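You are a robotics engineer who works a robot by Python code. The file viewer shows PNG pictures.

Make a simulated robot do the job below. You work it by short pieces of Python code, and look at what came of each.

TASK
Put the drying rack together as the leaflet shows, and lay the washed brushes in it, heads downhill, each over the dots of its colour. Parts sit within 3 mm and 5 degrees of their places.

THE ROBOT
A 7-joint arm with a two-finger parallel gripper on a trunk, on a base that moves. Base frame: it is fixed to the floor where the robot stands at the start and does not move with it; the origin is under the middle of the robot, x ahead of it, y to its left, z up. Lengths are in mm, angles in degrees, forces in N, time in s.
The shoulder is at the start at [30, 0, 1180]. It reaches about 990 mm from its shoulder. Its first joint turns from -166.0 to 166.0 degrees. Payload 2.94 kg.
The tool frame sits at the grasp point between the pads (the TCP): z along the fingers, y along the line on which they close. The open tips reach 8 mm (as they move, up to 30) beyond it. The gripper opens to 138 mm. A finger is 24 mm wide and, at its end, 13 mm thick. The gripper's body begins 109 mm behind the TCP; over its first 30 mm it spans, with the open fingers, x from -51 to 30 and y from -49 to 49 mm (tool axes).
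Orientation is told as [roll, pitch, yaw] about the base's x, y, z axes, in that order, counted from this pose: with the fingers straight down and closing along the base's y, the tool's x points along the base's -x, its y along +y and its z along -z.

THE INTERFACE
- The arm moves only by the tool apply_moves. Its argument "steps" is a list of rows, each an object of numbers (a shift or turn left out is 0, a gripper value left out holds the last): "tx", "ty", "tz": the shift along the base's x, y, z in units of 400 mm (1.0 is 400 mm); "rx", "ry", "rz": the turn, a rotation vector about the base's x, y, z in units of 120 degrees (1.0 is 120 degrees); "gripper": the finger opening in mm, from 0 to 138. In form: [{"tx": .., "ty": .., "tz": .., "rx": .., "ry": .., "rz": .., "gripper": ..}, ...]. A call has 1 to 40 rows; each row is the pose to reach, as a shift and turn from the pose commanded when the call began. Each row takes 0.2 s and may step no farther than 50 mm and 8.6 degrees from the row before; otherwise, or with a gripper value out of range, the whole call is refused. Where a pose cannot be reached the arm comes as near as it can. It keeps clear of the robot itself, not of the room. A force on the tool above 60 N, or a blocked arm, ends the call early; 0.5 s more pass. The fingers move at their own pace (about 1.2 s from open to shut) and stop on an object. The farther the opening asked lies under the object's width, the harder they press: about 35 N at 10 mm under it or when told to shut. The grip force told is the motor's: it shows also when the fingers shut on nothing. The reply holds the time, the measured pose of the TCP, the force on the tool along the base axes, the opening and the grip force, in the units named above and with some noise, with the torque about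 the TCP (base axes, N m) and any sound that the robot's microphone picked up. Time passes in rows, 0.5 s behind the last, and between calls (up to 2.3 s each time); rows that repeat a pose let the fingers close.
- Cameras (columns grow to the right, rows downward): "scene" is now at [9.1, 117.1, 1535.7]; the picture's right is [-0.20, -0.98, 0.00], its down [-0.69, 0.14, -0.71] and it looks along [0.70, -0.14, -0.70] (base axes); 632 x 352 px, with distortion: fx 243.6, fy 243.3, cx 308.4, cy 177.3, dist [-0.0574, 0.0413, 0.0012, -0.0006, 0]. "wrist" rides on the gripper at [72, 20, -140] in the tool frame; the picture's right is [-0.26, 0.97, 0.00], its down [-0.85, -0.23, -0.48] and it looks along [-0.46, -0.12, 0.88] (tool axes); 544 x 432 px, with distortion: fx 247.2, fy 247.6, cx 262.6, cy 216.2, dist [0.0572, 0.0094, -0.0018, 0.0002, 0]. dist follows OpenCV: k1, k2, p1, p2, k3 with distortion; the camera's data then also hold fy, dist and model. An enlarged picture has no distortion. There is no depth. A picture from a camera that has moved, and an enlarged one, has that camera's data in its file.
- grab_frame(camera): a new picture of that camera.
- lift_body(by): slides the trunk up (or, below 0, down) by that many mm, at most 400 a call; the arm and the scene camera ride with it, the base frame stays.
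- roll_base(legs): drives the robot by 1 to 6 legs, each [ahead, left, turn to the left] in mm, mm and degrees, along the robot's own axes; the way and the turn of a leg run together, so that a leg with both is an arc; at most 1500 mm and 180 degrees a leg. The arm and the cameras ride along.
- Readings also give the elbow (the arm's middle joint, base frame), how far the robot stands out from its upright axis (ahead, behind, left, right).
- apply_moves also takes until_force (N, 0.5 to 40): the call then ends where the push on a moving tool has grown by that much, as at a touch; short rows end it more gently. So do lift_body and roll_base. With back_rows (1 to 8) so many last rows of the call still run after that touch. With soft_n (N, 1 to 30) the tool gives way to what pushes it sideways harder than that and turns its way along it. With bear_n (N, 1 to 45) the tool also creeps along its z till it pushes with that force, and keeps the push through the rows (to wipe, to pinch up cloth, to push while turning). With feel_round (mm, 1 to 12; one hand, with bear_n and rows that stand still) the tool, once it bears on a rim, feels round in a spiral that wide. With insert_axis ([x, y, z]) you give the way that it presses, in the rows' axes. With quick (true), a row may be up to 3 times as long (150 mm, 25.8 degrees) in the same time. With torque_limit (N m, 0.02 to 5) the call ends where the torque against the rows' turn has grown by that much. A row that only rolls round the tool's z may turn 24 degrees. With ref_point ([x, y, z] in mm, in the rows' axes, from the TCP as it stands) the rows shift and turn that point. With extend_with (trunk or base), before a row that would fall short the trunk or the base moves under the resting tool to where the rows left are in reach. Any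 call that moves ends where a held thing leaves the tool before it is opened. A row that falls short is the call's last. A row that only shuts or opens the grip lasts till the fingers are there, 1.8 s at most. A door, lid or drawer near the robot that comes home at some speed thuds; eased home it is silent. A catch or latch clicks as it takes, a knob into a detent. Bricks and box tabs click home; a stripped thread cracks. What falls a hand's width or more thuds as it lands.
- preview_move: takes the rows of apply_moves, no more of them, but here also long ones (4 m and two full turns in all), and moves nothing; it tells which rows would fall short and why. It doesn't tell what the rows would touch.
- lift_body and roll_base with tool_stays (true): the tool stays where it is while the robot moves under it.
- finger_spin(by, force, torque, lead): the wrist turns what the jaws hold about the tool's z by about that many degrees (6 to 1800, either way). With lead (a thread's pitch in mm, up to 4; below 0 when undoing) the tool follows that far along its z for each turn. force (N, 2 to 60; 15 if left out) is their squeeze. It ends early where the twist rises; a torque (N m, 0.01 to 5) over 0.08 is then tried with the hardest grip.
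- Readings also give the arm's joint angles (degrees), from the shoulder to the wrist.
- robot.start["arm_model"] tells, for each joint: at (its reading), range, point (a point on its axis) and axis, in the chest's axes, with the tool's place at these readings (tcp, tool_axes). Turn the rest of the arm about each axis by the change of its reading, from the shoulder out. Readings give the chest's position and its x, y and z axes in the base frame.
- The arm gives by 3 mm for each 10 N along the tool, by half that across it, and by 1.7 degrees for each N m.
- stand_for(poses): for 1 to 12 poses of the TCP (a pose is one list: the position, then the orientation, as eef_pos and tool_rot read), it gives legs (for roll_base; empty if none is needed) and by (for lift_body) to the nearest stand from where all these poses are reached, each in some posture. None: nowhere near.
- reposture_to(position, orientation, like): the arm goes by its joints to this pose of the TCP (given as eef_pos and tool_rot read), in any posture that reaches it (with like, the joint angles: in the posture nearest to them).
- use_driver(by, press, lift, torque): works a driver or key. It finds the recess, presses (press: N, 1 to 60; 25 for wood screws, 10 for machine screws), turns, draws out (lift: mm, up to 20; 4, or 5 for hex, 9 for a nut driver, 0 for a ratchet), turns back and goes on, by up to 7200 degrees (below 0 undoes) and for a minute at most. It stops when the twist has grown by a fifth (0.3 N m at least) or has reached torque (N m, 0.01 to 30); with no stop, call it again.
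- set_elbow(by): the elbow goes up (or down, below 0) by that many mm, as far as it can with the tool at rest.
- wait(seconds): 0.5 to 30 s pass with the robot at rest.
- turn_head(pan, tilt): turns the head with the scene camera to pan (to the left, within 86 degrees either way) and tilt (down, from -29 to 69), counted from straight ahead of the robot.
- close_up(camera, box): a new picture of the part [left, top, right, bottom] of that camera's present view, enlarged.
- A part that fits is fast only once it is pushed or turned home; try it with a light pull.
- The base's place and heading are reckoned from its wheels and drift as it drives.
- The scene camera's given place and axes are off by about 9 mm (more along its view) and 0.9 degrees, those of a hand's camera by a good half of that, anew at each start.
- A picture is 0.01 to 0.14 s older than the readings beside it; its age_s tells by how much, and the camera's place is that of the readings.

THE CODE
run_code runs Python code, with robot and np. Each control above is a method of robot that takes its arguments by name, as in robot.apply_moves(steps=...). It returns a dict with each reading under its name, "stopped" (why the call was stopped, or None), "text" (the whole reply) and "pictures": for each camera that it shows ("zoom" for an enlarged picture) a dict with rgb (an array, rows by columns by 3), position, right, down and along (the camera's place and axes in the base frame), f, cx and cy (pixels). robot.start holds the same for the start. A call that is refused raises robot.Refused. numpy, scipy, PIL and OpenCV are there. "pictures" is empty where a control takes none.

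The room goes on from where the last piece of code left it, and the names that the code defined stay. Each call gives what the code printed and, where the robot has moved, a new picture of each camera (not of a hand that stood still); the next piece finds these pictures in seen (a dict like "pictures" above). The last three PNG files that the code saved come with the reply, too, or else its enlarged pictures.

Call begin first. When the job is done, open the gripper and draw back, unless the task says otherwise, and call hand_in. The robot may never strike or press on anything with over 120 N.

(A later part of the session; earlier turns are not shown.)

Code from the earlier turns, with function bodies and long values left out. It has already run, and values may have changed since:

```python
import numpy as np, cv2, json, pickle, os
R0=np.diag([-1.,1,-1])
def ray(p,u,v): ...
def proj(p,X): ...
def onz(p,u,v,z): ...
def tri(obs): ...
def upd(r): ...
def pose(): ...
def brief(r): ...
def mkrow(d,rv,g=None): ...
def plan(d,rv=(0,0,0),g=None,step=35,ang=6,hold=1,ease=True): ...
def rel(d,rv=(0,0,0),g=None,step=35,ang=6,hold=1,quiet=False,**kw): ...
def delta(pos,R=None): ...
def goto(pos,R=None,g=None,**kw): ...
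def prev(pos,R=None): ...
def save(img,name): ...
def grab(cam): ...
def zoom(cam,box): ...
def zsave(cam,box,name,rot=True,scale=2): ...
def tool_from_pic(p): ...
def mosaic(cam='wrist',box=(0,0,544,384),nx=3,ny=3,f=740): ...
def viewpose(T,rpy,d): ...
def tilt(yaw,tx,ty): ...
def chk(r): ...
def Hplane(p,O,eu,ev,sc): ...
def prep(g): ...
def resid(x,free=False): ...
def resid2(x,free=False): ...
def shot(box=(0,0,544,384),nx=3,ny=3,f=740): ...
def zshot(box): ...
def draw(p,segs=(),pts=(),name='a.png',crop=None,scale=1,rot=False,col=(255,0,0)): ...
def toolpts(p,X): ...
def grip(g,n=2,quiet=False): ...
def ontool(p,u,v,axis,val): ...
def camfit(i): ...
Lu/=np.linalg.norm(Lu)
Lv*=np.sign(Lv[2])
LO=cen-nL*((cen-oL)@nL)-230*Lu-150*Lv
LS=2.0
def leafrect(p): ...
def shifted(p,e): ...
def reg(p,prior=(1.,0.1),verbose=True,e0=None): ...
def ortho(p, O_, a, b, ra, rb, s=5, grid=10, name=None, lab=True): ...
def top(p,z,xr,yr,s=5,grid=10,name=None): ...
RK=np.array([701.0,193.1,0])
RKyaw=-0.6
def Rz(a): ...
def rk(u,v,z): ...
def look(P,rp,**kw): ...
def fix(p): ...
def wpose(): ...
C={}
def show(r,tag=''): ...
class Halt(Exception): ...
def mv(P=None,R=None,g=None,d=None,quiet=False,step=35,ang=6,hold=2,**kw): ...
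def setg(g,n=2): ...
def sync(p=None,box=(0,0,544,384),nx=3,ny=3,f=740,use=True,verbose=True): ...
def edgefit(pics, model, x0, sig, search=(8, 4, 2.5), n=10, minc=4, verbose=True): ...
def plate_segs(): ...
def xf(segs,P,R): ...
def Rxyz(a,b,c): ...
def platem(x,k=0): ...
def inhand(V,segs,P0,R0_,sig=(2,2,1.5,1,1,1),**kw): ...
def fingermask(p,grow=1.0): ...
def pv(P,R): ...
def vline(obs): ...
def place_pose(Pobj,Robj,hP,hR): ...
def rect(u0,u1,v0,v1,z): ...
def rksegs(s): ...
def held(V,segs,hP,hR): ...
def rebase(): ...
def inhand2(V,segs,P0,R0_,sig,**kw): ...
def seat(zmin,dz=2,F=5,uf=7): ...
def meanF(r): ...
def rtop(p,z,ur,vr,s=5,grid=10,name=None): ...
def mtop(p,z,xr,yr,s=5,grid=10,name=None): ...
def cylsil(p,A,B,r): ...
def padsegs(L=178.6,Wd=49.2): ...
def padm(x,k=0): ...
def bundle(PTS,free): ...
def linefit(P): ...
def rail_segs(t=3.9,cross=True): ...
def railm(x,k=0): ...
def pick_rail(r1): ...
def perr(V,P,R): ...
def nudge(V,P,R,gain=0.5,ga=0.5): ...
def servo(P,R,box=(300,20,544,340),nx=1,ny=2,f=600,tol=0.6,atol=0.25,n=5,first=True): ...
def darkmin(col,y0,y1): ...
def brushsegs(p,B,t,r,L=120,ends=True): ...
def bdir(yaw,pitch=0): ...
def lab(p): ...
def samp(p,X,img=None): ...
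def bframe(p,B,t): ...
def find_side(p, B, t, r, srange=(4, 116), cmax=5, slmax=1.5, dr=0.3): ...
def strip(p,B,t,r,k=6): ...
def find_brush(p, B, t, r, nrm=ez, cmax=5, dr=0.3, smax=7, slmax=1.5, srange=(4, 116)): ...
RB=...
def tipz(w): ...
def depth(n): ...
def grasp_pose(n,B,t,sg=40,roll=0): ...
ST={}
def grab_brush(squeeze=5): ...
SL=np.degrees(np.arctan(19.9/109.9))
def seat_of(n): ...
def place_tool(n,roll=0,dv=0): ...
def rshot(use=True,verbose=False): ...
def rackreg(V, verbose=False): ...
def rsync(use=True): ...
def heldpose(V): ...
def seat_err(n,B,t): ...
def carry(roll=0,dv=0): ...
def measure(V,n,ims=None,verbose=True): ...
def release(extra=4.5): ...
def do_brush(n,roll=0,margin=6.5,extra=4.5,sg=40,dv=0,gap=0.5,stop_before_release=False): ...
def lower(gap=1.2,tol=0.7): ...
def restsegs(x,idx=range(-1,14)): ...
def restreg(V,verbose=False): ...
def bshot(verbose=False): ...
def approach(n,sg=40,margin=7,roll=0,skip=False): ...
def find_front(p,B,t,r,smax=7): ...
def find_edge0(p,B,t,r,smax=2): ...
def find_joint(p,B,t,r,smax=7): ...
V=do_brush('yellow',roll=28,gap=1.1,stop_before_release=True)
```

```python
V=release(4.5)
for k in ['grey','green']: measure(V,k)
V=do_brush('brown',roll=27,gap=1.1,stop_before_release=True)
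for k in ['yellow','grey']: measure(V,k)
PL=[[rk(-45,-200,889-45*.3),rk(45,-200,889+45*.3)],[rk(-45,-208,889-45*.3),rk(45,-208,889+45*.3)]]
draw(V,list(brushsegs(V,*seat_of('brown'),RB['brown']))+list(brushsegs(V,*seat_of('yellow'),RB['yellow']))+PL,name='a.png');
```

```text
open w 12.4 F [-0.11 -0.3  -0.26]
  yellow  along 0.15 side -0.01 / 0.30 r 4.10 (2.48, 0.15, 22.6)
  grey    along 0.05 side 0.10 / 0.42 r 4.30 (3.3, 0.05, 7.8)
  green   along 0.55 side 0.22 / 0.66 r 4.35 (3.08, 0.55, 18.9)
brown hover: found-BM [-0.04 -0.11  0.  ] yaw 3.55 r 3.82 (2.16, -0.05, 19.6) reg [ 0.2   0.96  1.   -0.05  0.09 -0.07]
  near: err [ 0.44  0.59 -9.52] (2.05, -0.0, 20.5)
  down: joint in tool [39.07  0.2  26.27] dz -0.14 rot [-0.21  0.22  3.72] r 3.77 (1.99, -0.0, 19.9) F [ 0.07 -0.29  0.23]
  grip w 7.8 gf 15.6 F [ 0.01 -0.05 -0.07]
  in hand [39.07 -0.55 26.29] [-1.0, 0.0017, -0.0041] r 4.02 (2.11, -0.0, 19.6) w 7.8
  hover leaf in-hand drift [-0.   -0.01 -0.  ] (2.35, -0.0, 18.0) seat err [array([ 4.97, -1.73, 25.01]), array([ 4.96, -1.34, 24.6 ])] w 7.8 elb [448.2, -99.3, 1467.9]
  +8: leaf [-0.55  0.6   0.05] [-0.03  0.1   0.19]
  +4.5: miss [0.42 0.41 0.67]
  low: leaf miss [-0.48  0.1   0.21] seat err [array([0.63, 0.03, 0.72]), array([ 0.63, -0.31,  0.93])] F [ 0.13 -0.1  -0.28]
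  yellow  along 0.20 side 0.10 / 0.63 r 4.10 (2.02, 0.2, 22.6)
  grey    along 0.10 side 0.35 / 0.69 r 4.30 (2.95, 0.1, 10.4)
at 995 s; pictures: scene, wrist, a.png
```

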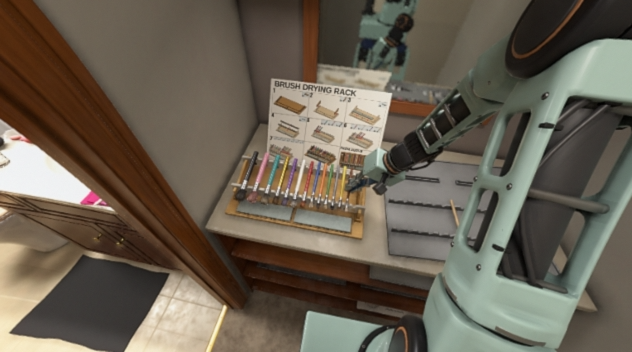

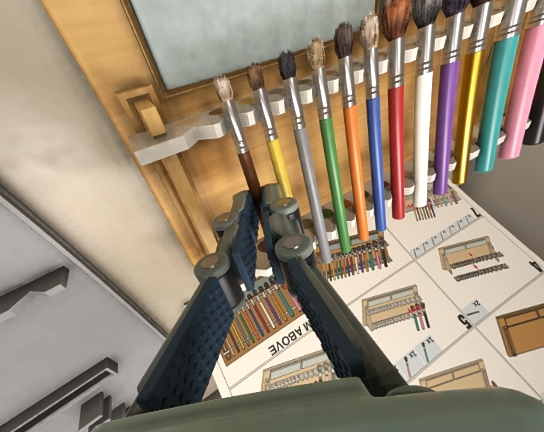

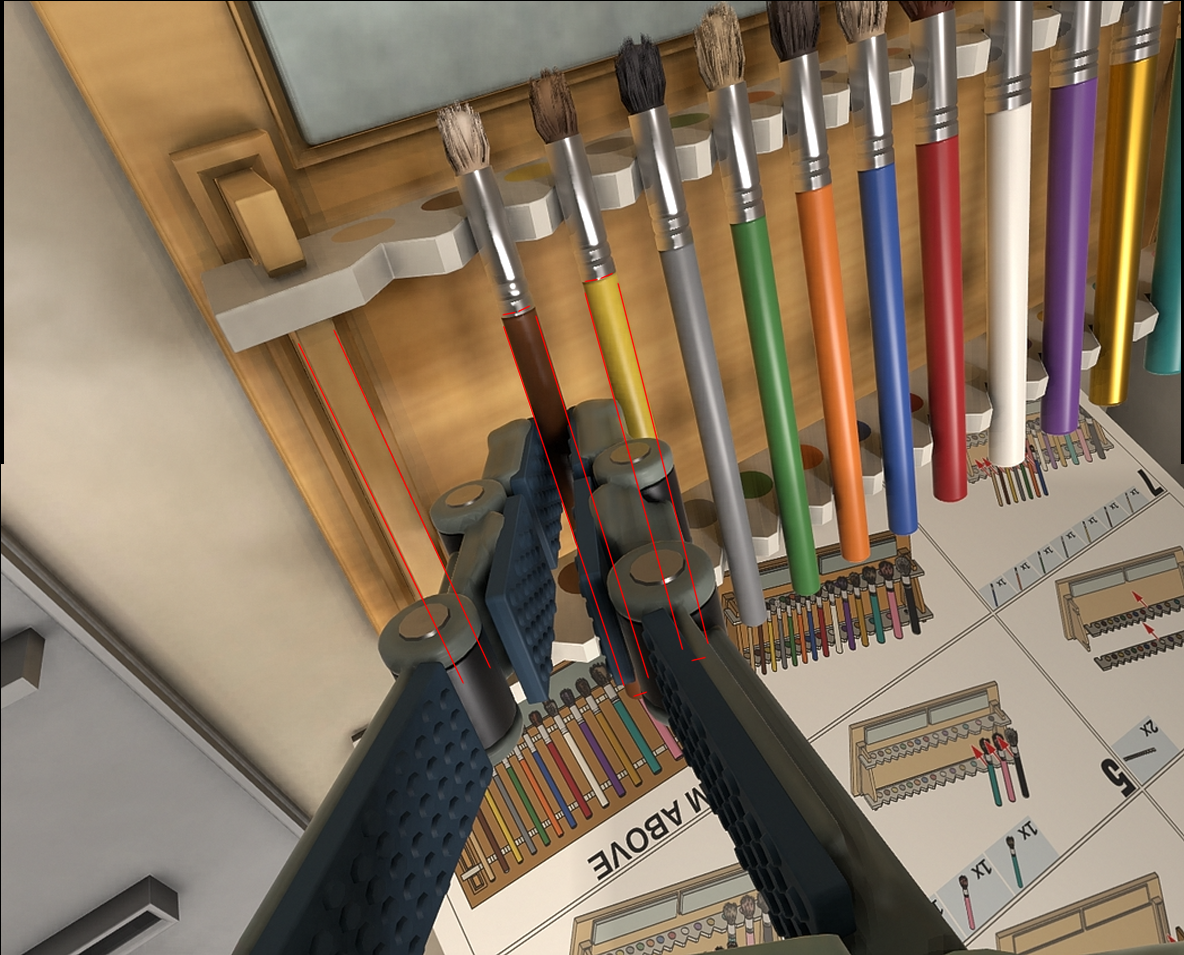

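```python
V=release(4.3)
for k in ['yellow','grey']: measure(V,k)
find_brush0=find_brush
def find_brush(p,B,t,r,**kw):
    kw.setdefault('srange',SR[0]);return find_brush0(p,B,t,r,**kw)
SR=[(-28,116)]
mv([C['P'][0],C['P'][1],985],quiet=True)
V=approach('tan',sg=13,margin=6.5)
draw(V,brushsegs(V,ST['B'],ST['t'],RB['tan']),name='a.png');
```

```text
open w 11.9 F [ 0.28  0.03 -0.03]
  brown   along 0.45 side 0.04 / 0.45 r 4.02 (3.59, 0.45, 17.3)
  yellow  along 0.15 side 0.05 / 0.36 r 4.10 (2.68, 0.15, 25.3)
  grey    along 0.00 side 0.21 / 0.76 r 4.30 (2.93, 0.0, 8.6)
tan hover: found-BM [-0.3  -0.02  0.  ] yaw 3.5 r 4.0 (1.93, -0.3, 9.1) reg [-0.17  0.49  0.65  0.01  0.1  -0.05]
  near: err [ -1.46   0.52 -10.24] (2.04, 0.05, 9.5)
  down: joint in tool [11.95 -0.63 25.37] dz -0.88 rot [0.   0.01 3.11] r 4.0 (1.91, -0.05, 9.4) F [ 0.1   0.14 -0.25]
  down: joint in tool [12.92 -0.8  26.38] dz 0.13 rot [ 0.04 -0.    3.13] r 4.0 (1.95, 0.05, 9.7) F [ 0.15 -0.34  0.38]
at 1011 s; pictures: scene, wrist, a.png
```

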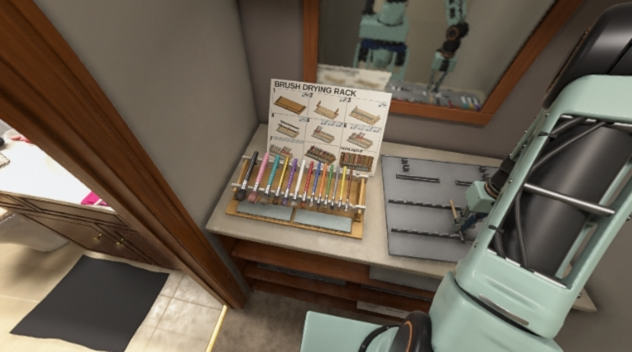

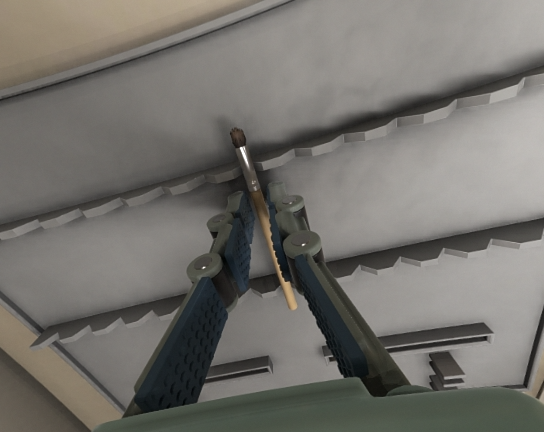

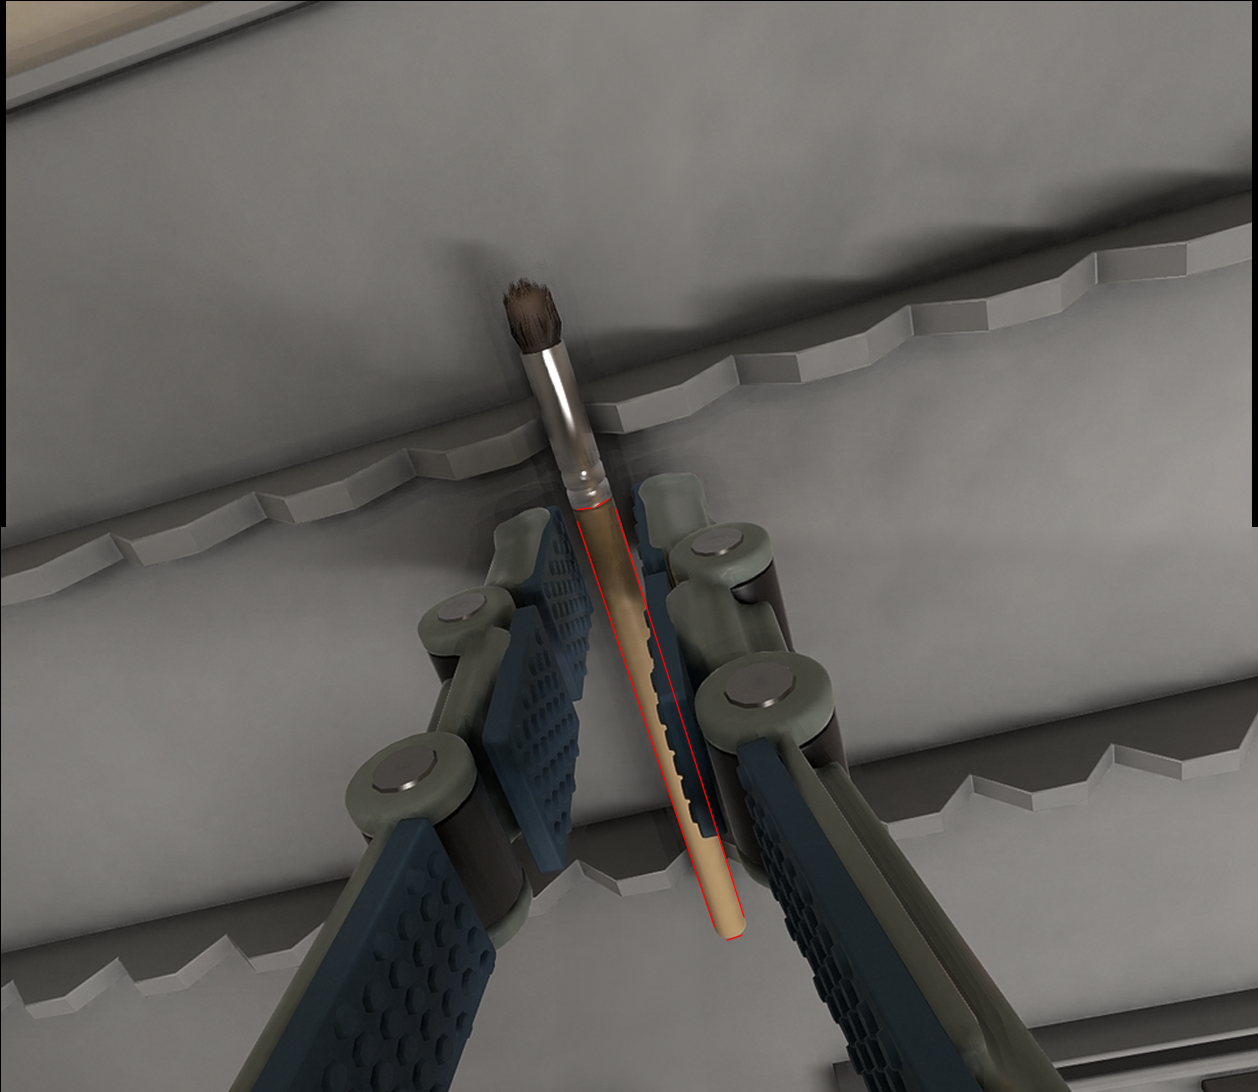

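```python
V,Bh,th=grab_brush()
save(strip(V,Bh,th,RB['tan'],6),'b.png')
V=carry(14,0)
draw(V,list(brushsegs(V,*heldpose(V),RB['tan']))+PL,name='a.png');
```

```text
grip w 7.9 gf 15.3 F [ 0.37 -0.01  0.17]
  in hand [12.85 -0.54 26.37] [-1.0, 0.0037, -0.001] r 3.95 (1.53, 0.07, 7.0) w 7.9
  hover leaf in-hand drift [ 0.  0. -0.] (2.28, -0.0, 9.3) seat err [array([ 3.  , -1.6 , 26.64]), array([ 3.  , -1.73, 26.22])] w 7.9 elb [419.6, -65.0, 1488.1]
at 1023 s; pictures: scene, wrist, b.png, a.png
```

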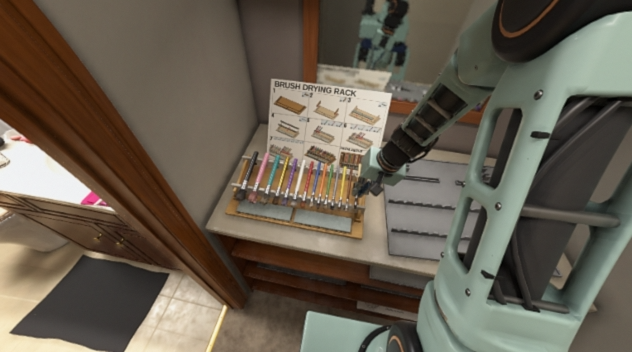

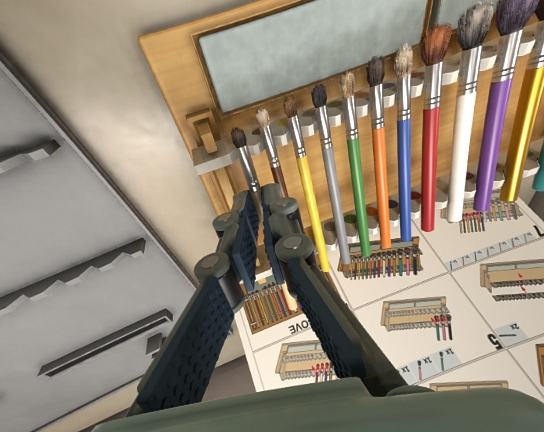

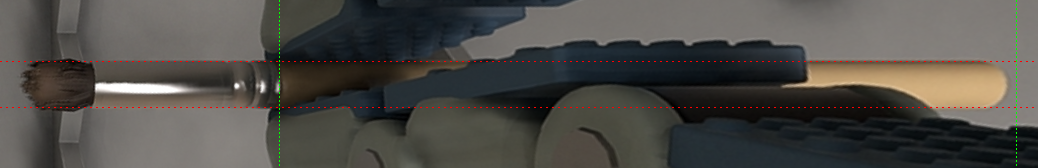

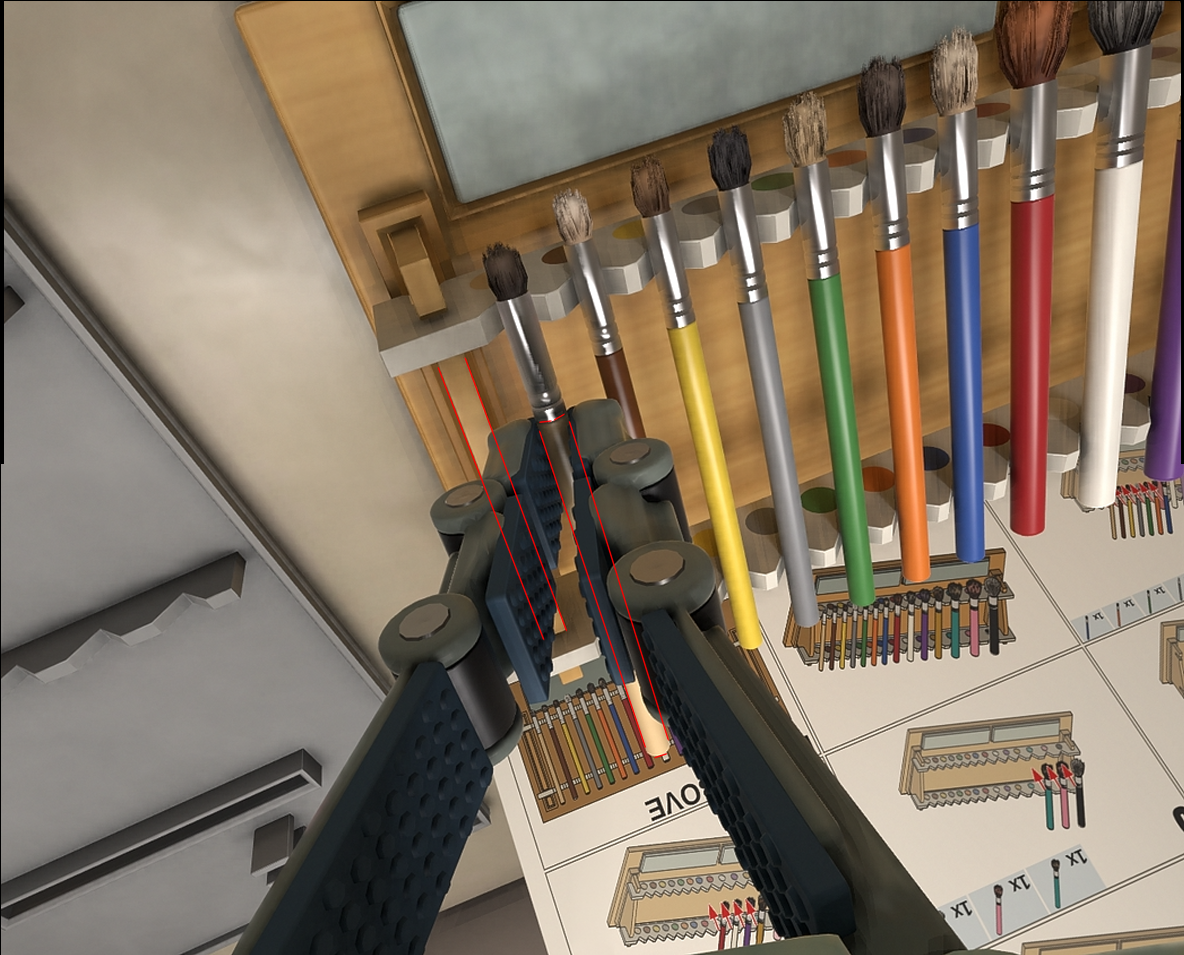

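```python
V=lower(2.8,tol=0.6)
SR[0]=(4,116)
for k in ['brown','yellow']: measure(V,k)
draw(V,list(brushsegs(V,*seat_of('tan'),RB['tan']))+list(brushsegs(V,*seat_of('brown'),RB['brown']))+PL,name='a.png');
```

```text
+8: leaf [-1.15 -0.67  0.61] [-0.11  0.18 -0.39]
  +4.5: miss [ 0.24 -0.13 -0.06]
  low: leaf miss [ 0.12 -0.1   0.29] seat err [array([0.32, 0.02, 2.45]), array([0.32, 0.72, 2.77])] F [0.41 0.02 0.13]
  brown   along 0.80 side 4.61 / 1.72 r 4.17 (0.24, 0.8, -1.0)
  yellow  along 0.30 side -0.01 / 0.50 r 4.15 (2.64, 0.3, 22.5)
at 1028 s; pictures: scene, wrist, a.png
```

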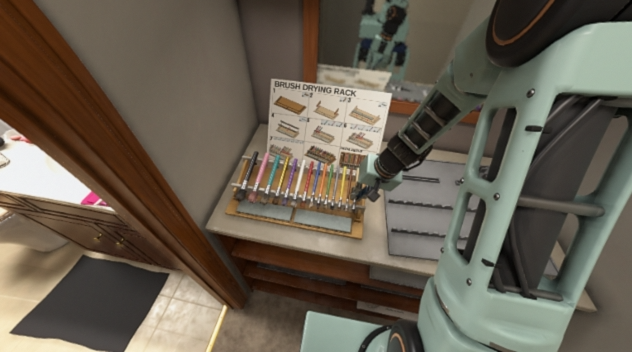

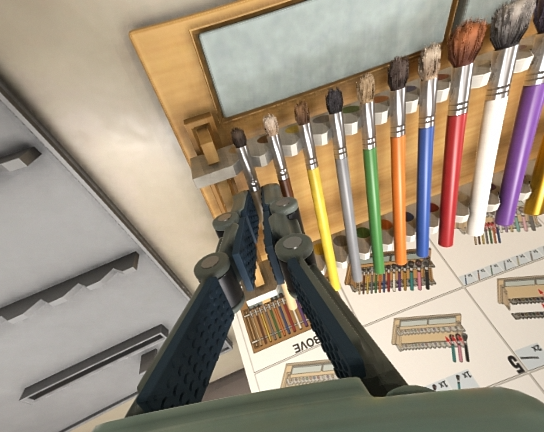

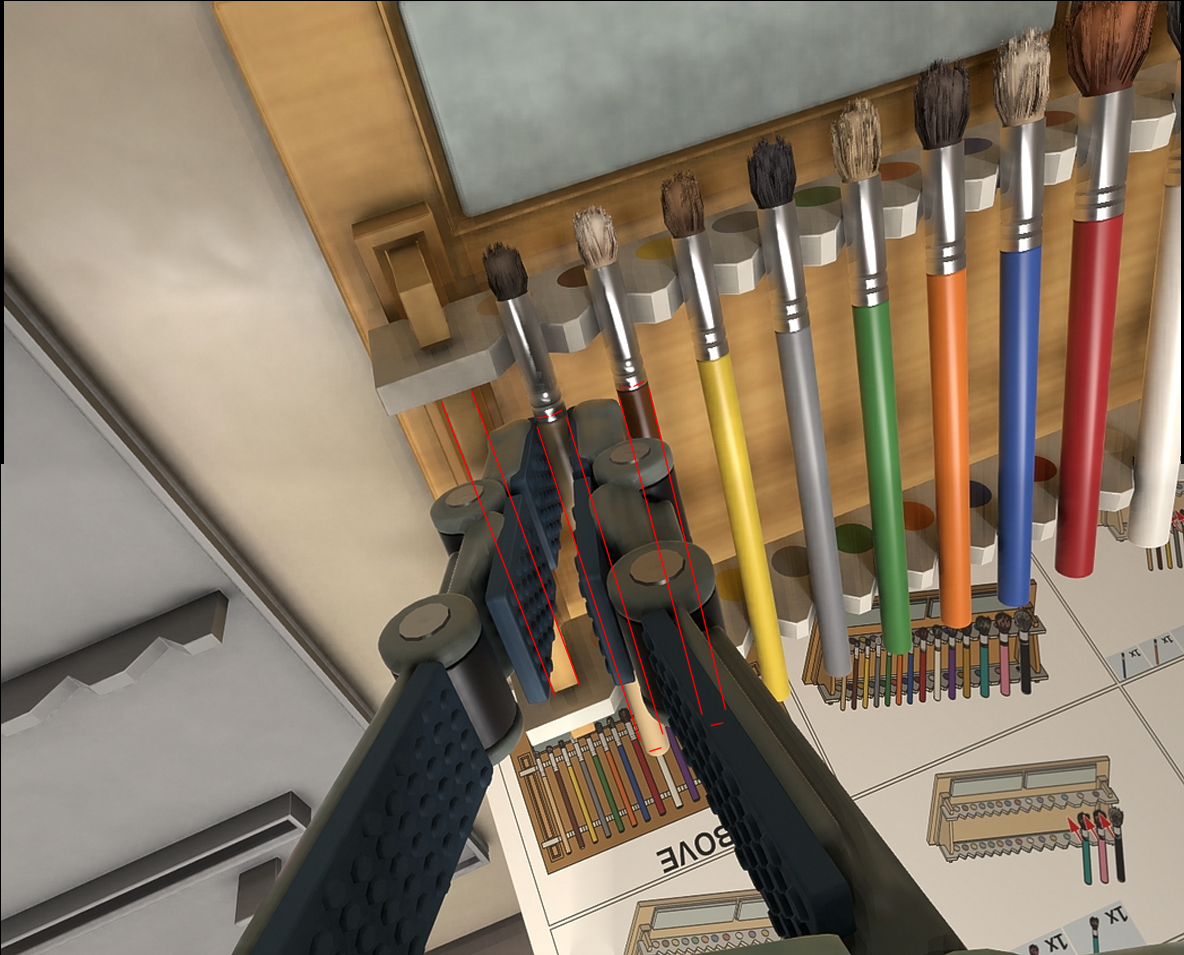

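```python
V=release(3.8)
SR[0]=(-28,116)
ims=[]
for k in ['tan','brown','yellow']: measure(V,k,ims)
SR[0]=(4,116)
draw(V,list(brushsegs(V,*seat_of('tan'),RB['tan']))+list(brushsegs(V,*seat_of('brown'),RB['brown']))+PL,name='a.png');
```

```text
open w 11.9 F [ 0.05 -0.08  0.05]
  tan     along 0.05 side -0.18 / 0.89 r 3.95 (1.8, 0.05, 11.4)
  tan     along 0.05 side -0.07 / 0.61 r 3.95 (1.72, 0.05, 11.4)
  brown   along 0.50 side -0.01 / 0.48 r 4.02 (2.55, 0.5, 17.3)
  yellow  along 0.15 side 0.04 / 0.45 r 4.15 (2.42, 0.15, 23.9)
at 1033 s; pictures: scene, wrist, a.png
```

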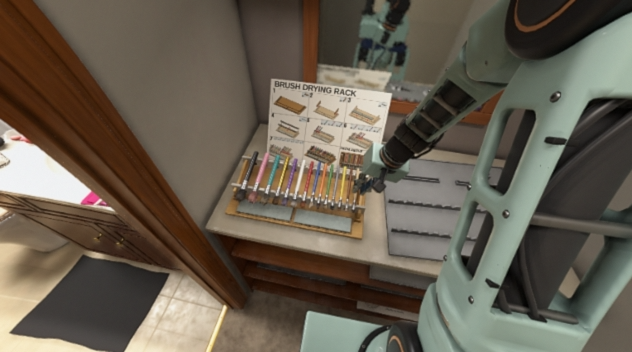

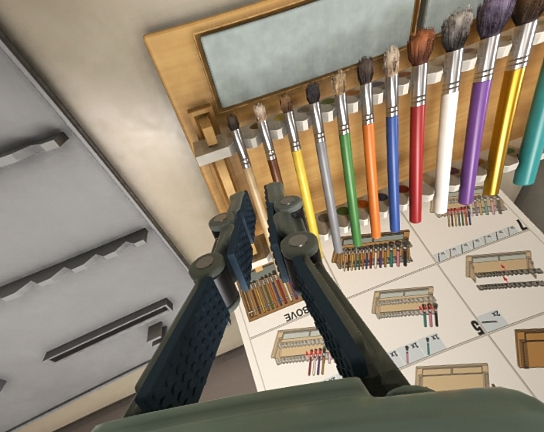

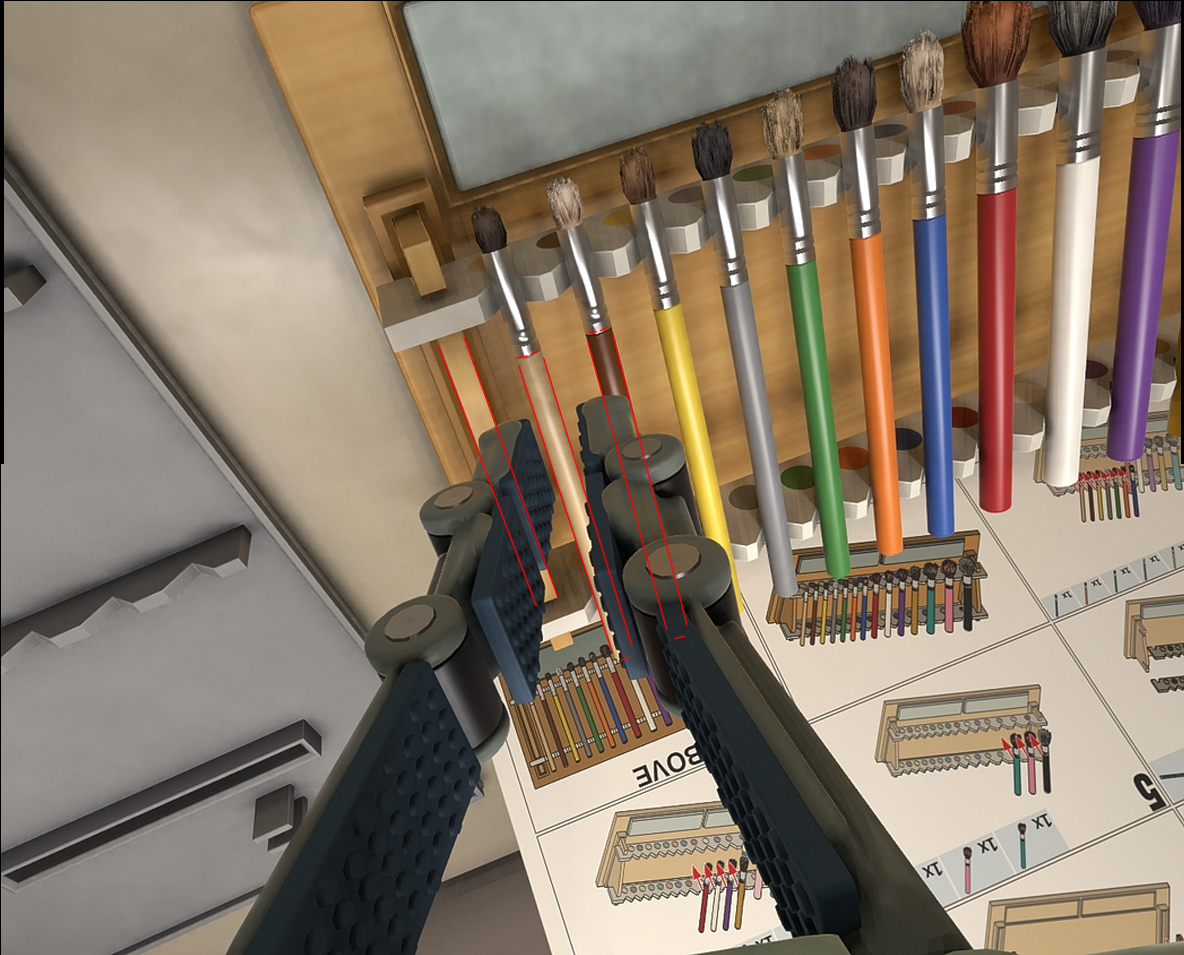

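```python
mv([C['P'][0],C['P'][1],1000],quiet=True)
order=['black','pink','teal','gold','purple','white','red','blue','orange','green','grey','yellow','brown','tan']
Rv=Rxyz(0,-SL,RKyaw)@R0
views=[]
for v0,names in((-100,order[6:]),(90,order[:7])):
    mv(rk(-10,v0,1000),Rv,g=138,quiet=True)
    V=fingermask(sync(box=(0,0,544,384),nx=3,ny=3,f=800,verbose=True));views.append(V)
    for k in names: measure(V,k)
segs=[s for k in order for s in brushsegs(views[0],*seat_of(k),RB[k])]
draw(views[0],segs,name='a.png',rot=True,scale=0.8)
segs=[s for k in order for s in brushsegs(views[1],*seat_of(k),RB[k])]
draw(views[1],segs,name='b.png',rot=True,scale=0.8);
```

```text
reg n 188 e [-1.08, -0.56, 0.1, -0.0, -0.01, -0.04] rms 0.05
sync d [ 0.47  0.17 -1.95] [-0.14  0.   -0.06]
  red     along 0.40 side -0.21 / 0.18 r 5.30 (2.99, 0.4, 26.2)
  blue    along 0.25 side -0.26 / 0.13 r 4.58 (3.6, 0.25, 24.5)
  orange  along -0.70 side -0.31 / 0.07 r 4.48 (2.67, -0.7, 24.6)
  green   along 0.50 side -0.31 / 0.08 r 4.40 (2.95, 0.5, 19.2)
  grey    along -0.10 side -0.31 / 0.08 r 4.30 (2.85, -0.1, 9.2)
  yellow  along 0.05 side -0.32 / 0.08 r 4.15 (2.86, 0.05, 24.3)
  brown   along 0.40 side -0.33 / -0.02 r 3.92 (2.8, 0.4, 18.2)
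  tan     along -0.05 side -0.22 / -0.01 r 4.05 (3.19, -0.05, 12.4)
reg n 178 e [-1.32, -2.51, 2.67, -0.05, 0.07, -0.06] rms 0.04
sync d [-0.55  2.11  1.52] [-0.13  0.07 -0.05]
  black   along -0.05 side -0.58 / -0.08 r 8.15 (2.29, -0.05, 19.1)
  pink    along 0.50 side -0.71 / -0.23 r 7.95 (2.35, 0.5, 13.9)
  teal    along -0.50 side -0.67 / -0.18 r 7.40 (2.63, -0.5, 15.6)
  gold    along 0.05 side -0.62 / -0.23 r 6.08 (2.48, 0.05, 19.3)
  purple  along -0.35 side -0.70 / -0.29 r 5.85 (3.34, -0.35, 23.5)
  white   along -0.35 side -0.90 / -0.26 r 5.65 (2.89, -0.35, 10.2)
  red     along 0.45 side -0.82 / -0.48 r 5.35 (3.79, 0.45, 28.3)
at 1039 s; pictures: scene, wrist, a.png, b.png
```

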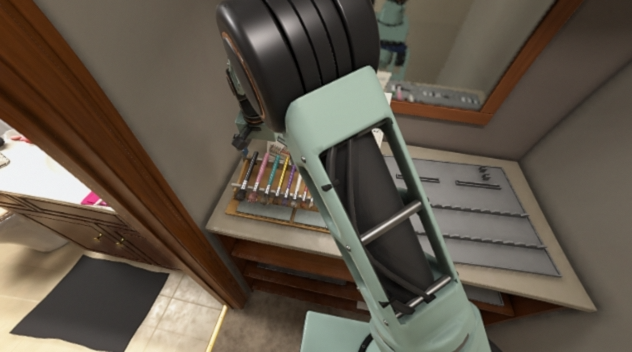

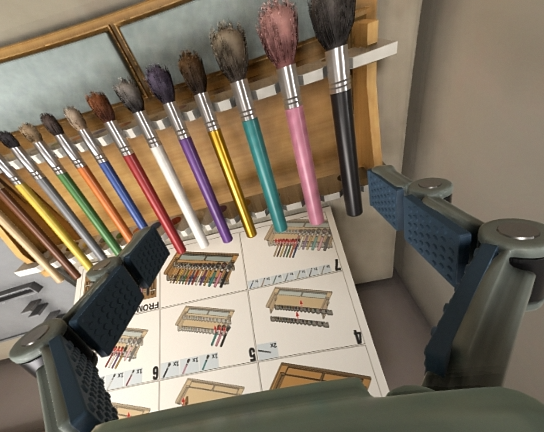

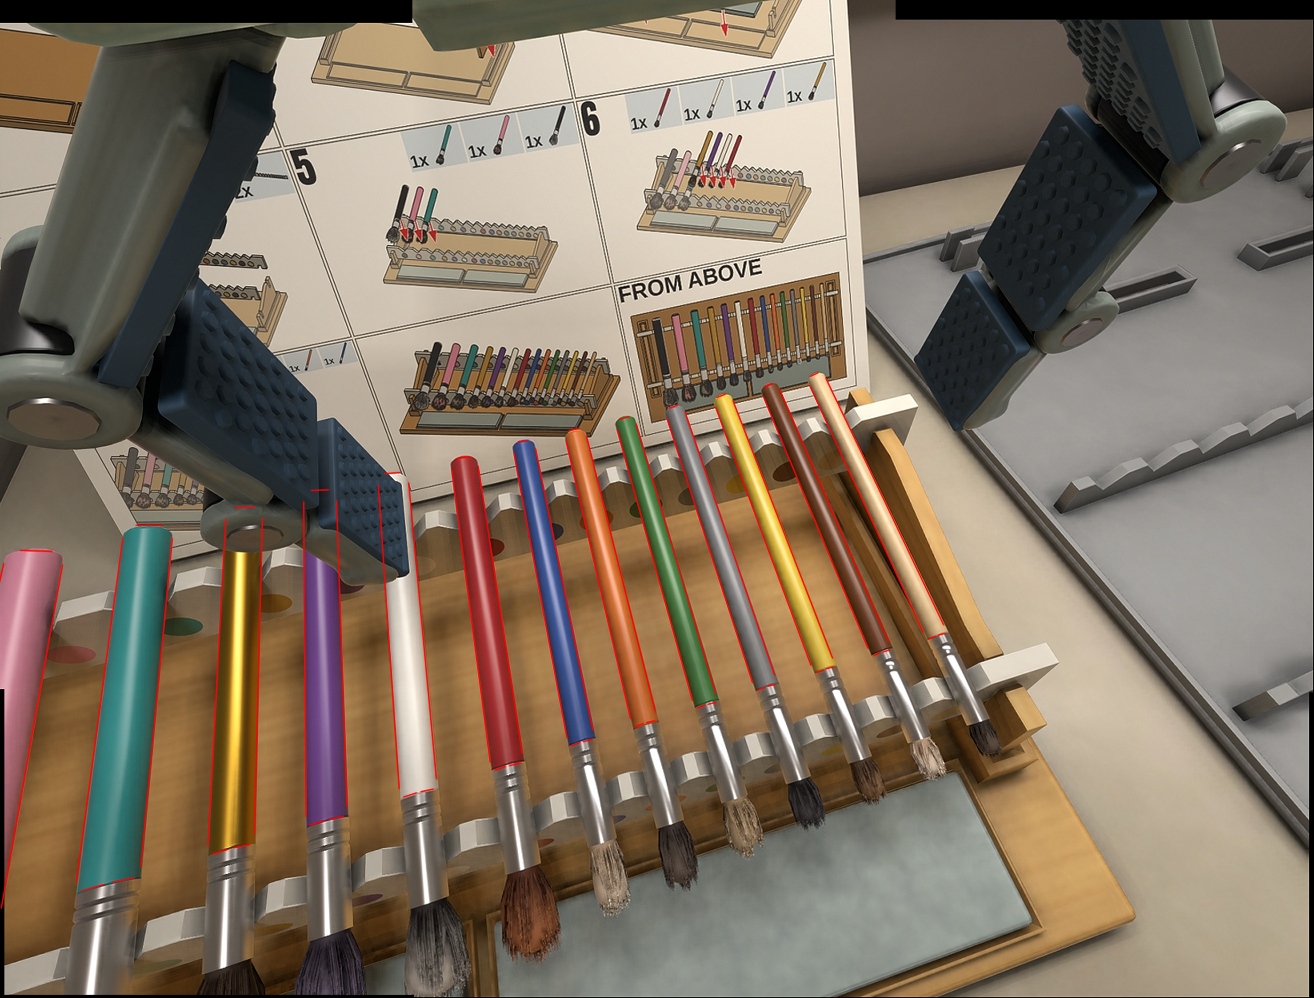

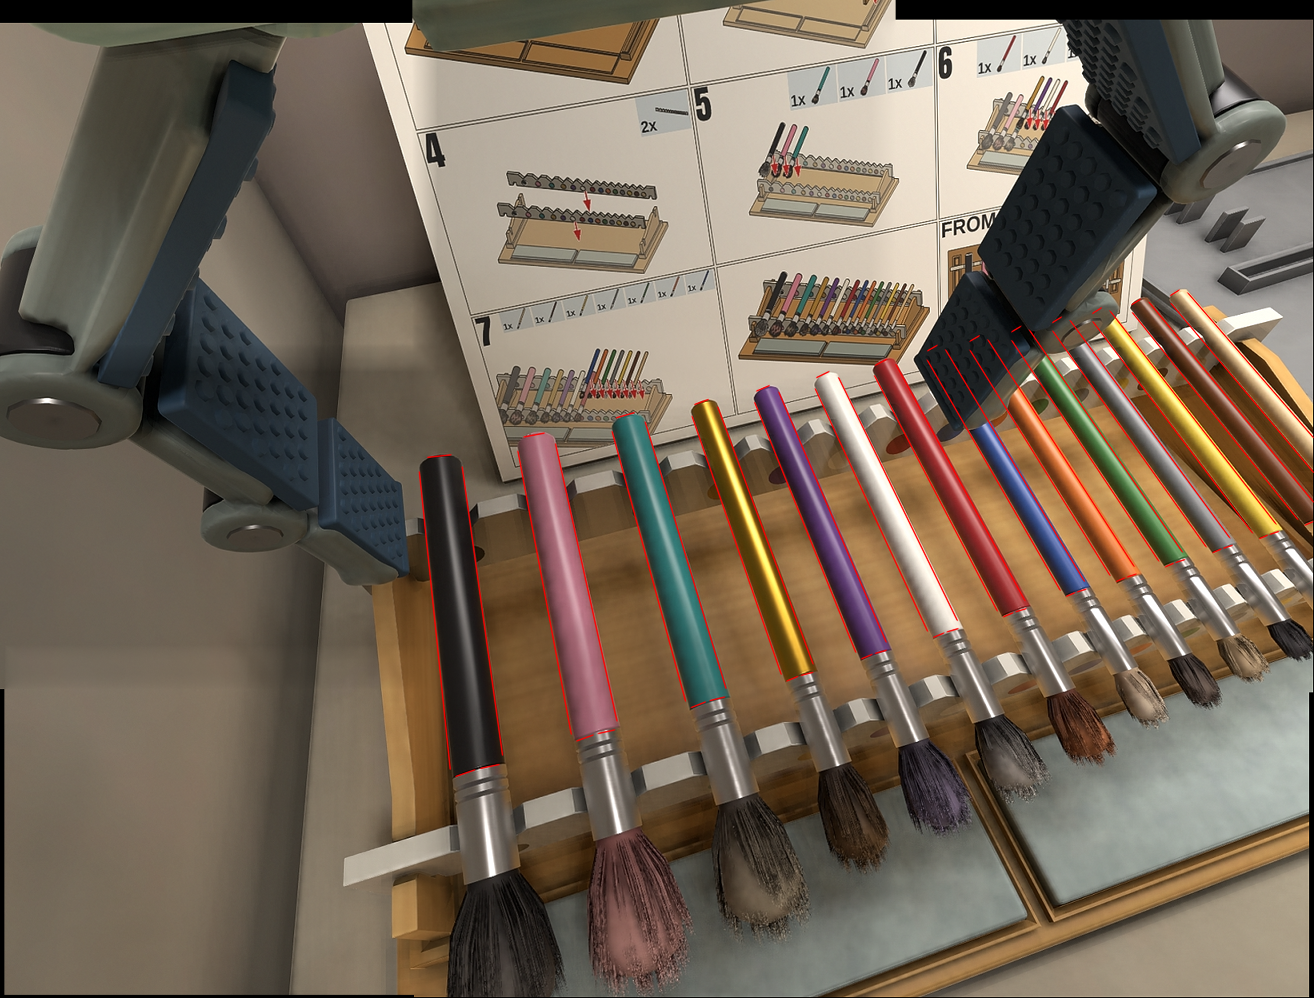

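```python
mv(rk(-40,0,1100),Rxyz(0,0,RKyaw)@R0,quiet=True)
V=fingermask(sync(box=(0,0,544,384),nx=3,ny=3,f=900,verbose=True))
k=3.0
uu=np.arange(100,-150,-1/k);vv=np.arange(240,-240,-1/k)
U,W=np.meshgrid(uu,vv,indexing='ij')
Z=888+(U+38.9)*np.tan(np.radians(SL))
X=np.stack([U,W,Z],-1)@Rz(RKyaw).T+[RK[0],RK[1],0]
im,_=samp(V,X,V['rgb']);save(np.ascontiguousarray(im).astype(np.uint8),'a.png')
g,H=leafrect(views[0]);print(g.shape)
c=views[0]['rgb'][::-1,::-1][300:560,760:1100]
save(cv2.resize(np.ascontiguousarray(c),None,fx=3.5,fy=3.5,interpolation=cv2.INTER_CUBIC),'b.png')
```

```text
reg n 267 e [-0.73, -1.23, -0.12, -0.05, 0.02, -0.18] rms 0.03
sync d [-0.2  -1.07 -1.14] [-0.08 -0.44  0.1 ]
(700, 920)
at 1041 s; pictures: scene, wrist, a.png, b.png
```

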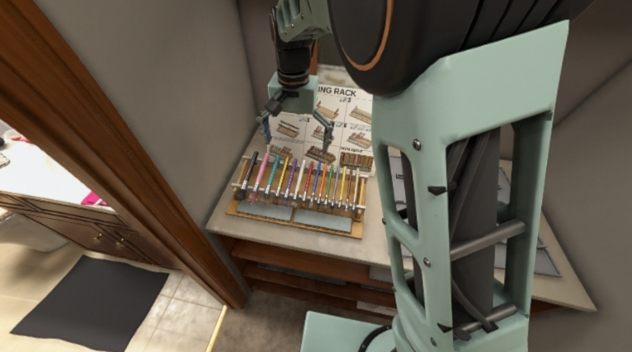

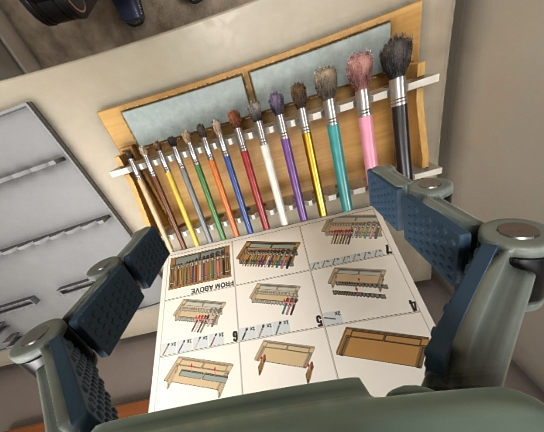

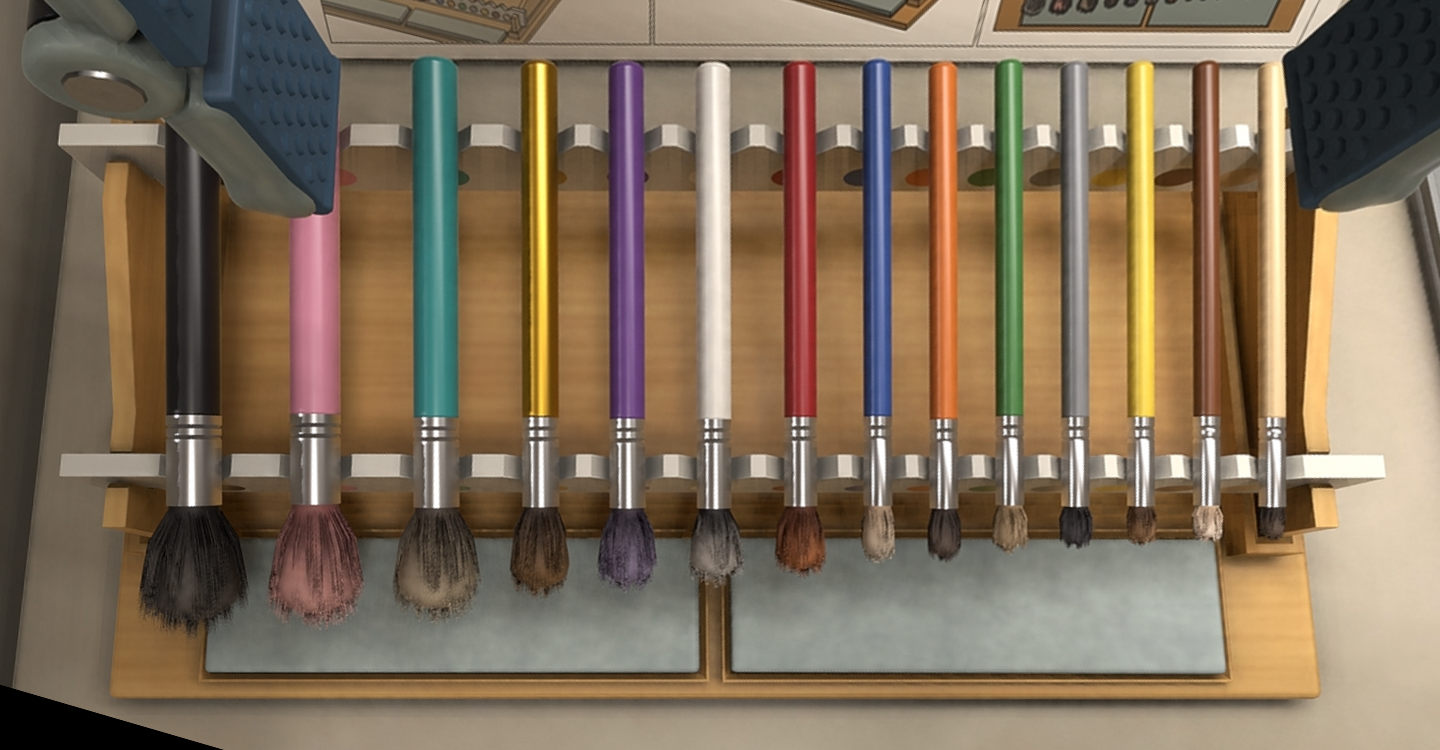

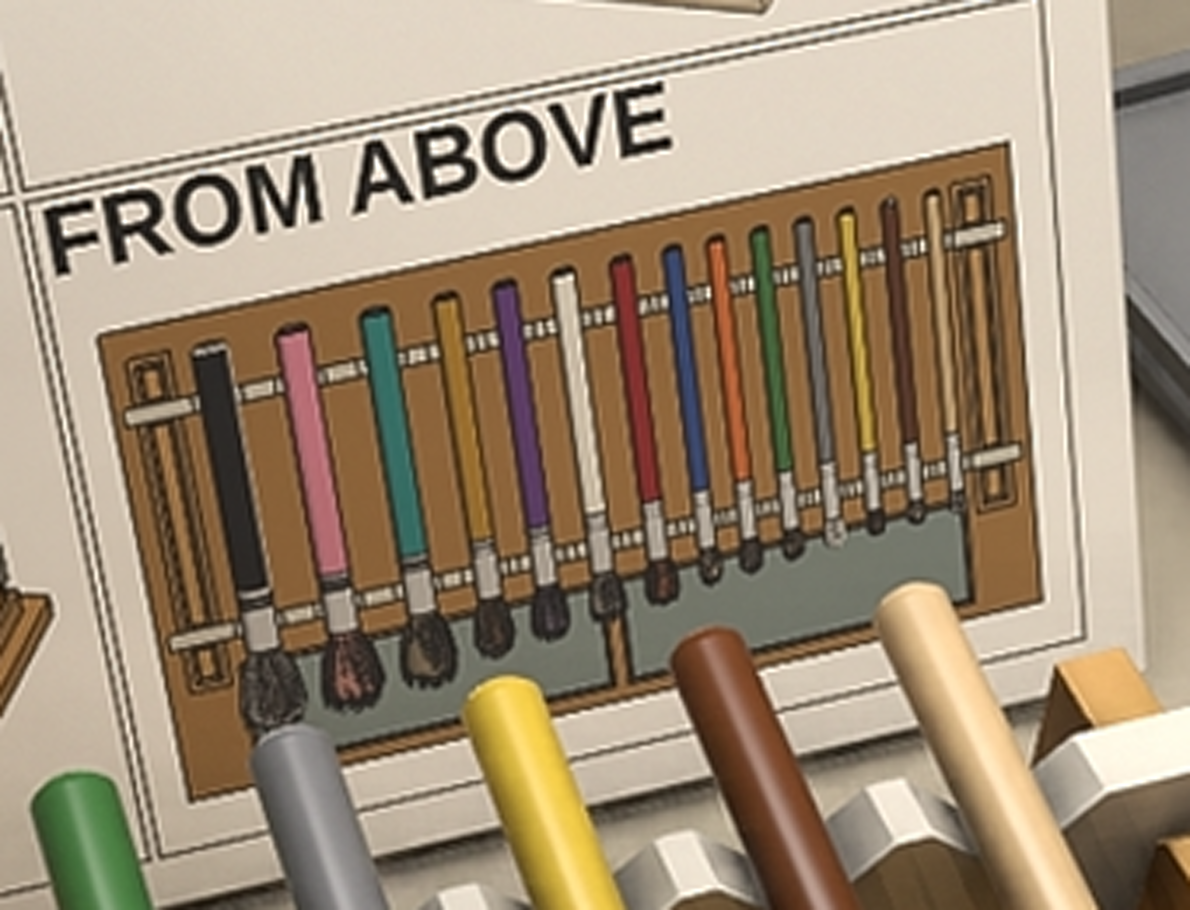

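```python
p=views[0]
H0=Hplane(p,LO,Lu,Lv,LS)
Hh,Ww=p['rgb'].shape[:2]
cor=np.array([[760+100/3.5,300+335/3.5],[760+1010/3.5,300+143/3.5],[760+1042/3.5,300+602/3.5],[760+190/3.5,300+802/3.5]])
cor=np.array([Ww-1,Hh-1])-cor
q=cv2.perspectiveTransform(cor[None],np.linalg.inv(H0))[0];print(q.round(1))
x0,y0=q.min(0)-6;x1,y1=q.max(0)+6;s=1350/(x1-x0)
A=np.array([[1/s,0,x0],[0,1/s,y0],[0,0,1]])
im=cv2.warpPerspective(p['rgb'],H0@A,(1350,int((y1-y0)*s)),flags=cv2.INTER_CUBIC|cv2.WARP_INVERSE_MAP)
save(im,'a.png')
```

```text
[[309.2 195.5]
 [ 66.3 193.4]
 [ 67.8  68.9]
 [310.9  70.8]]
at 1041 s; pictures: a.png
```

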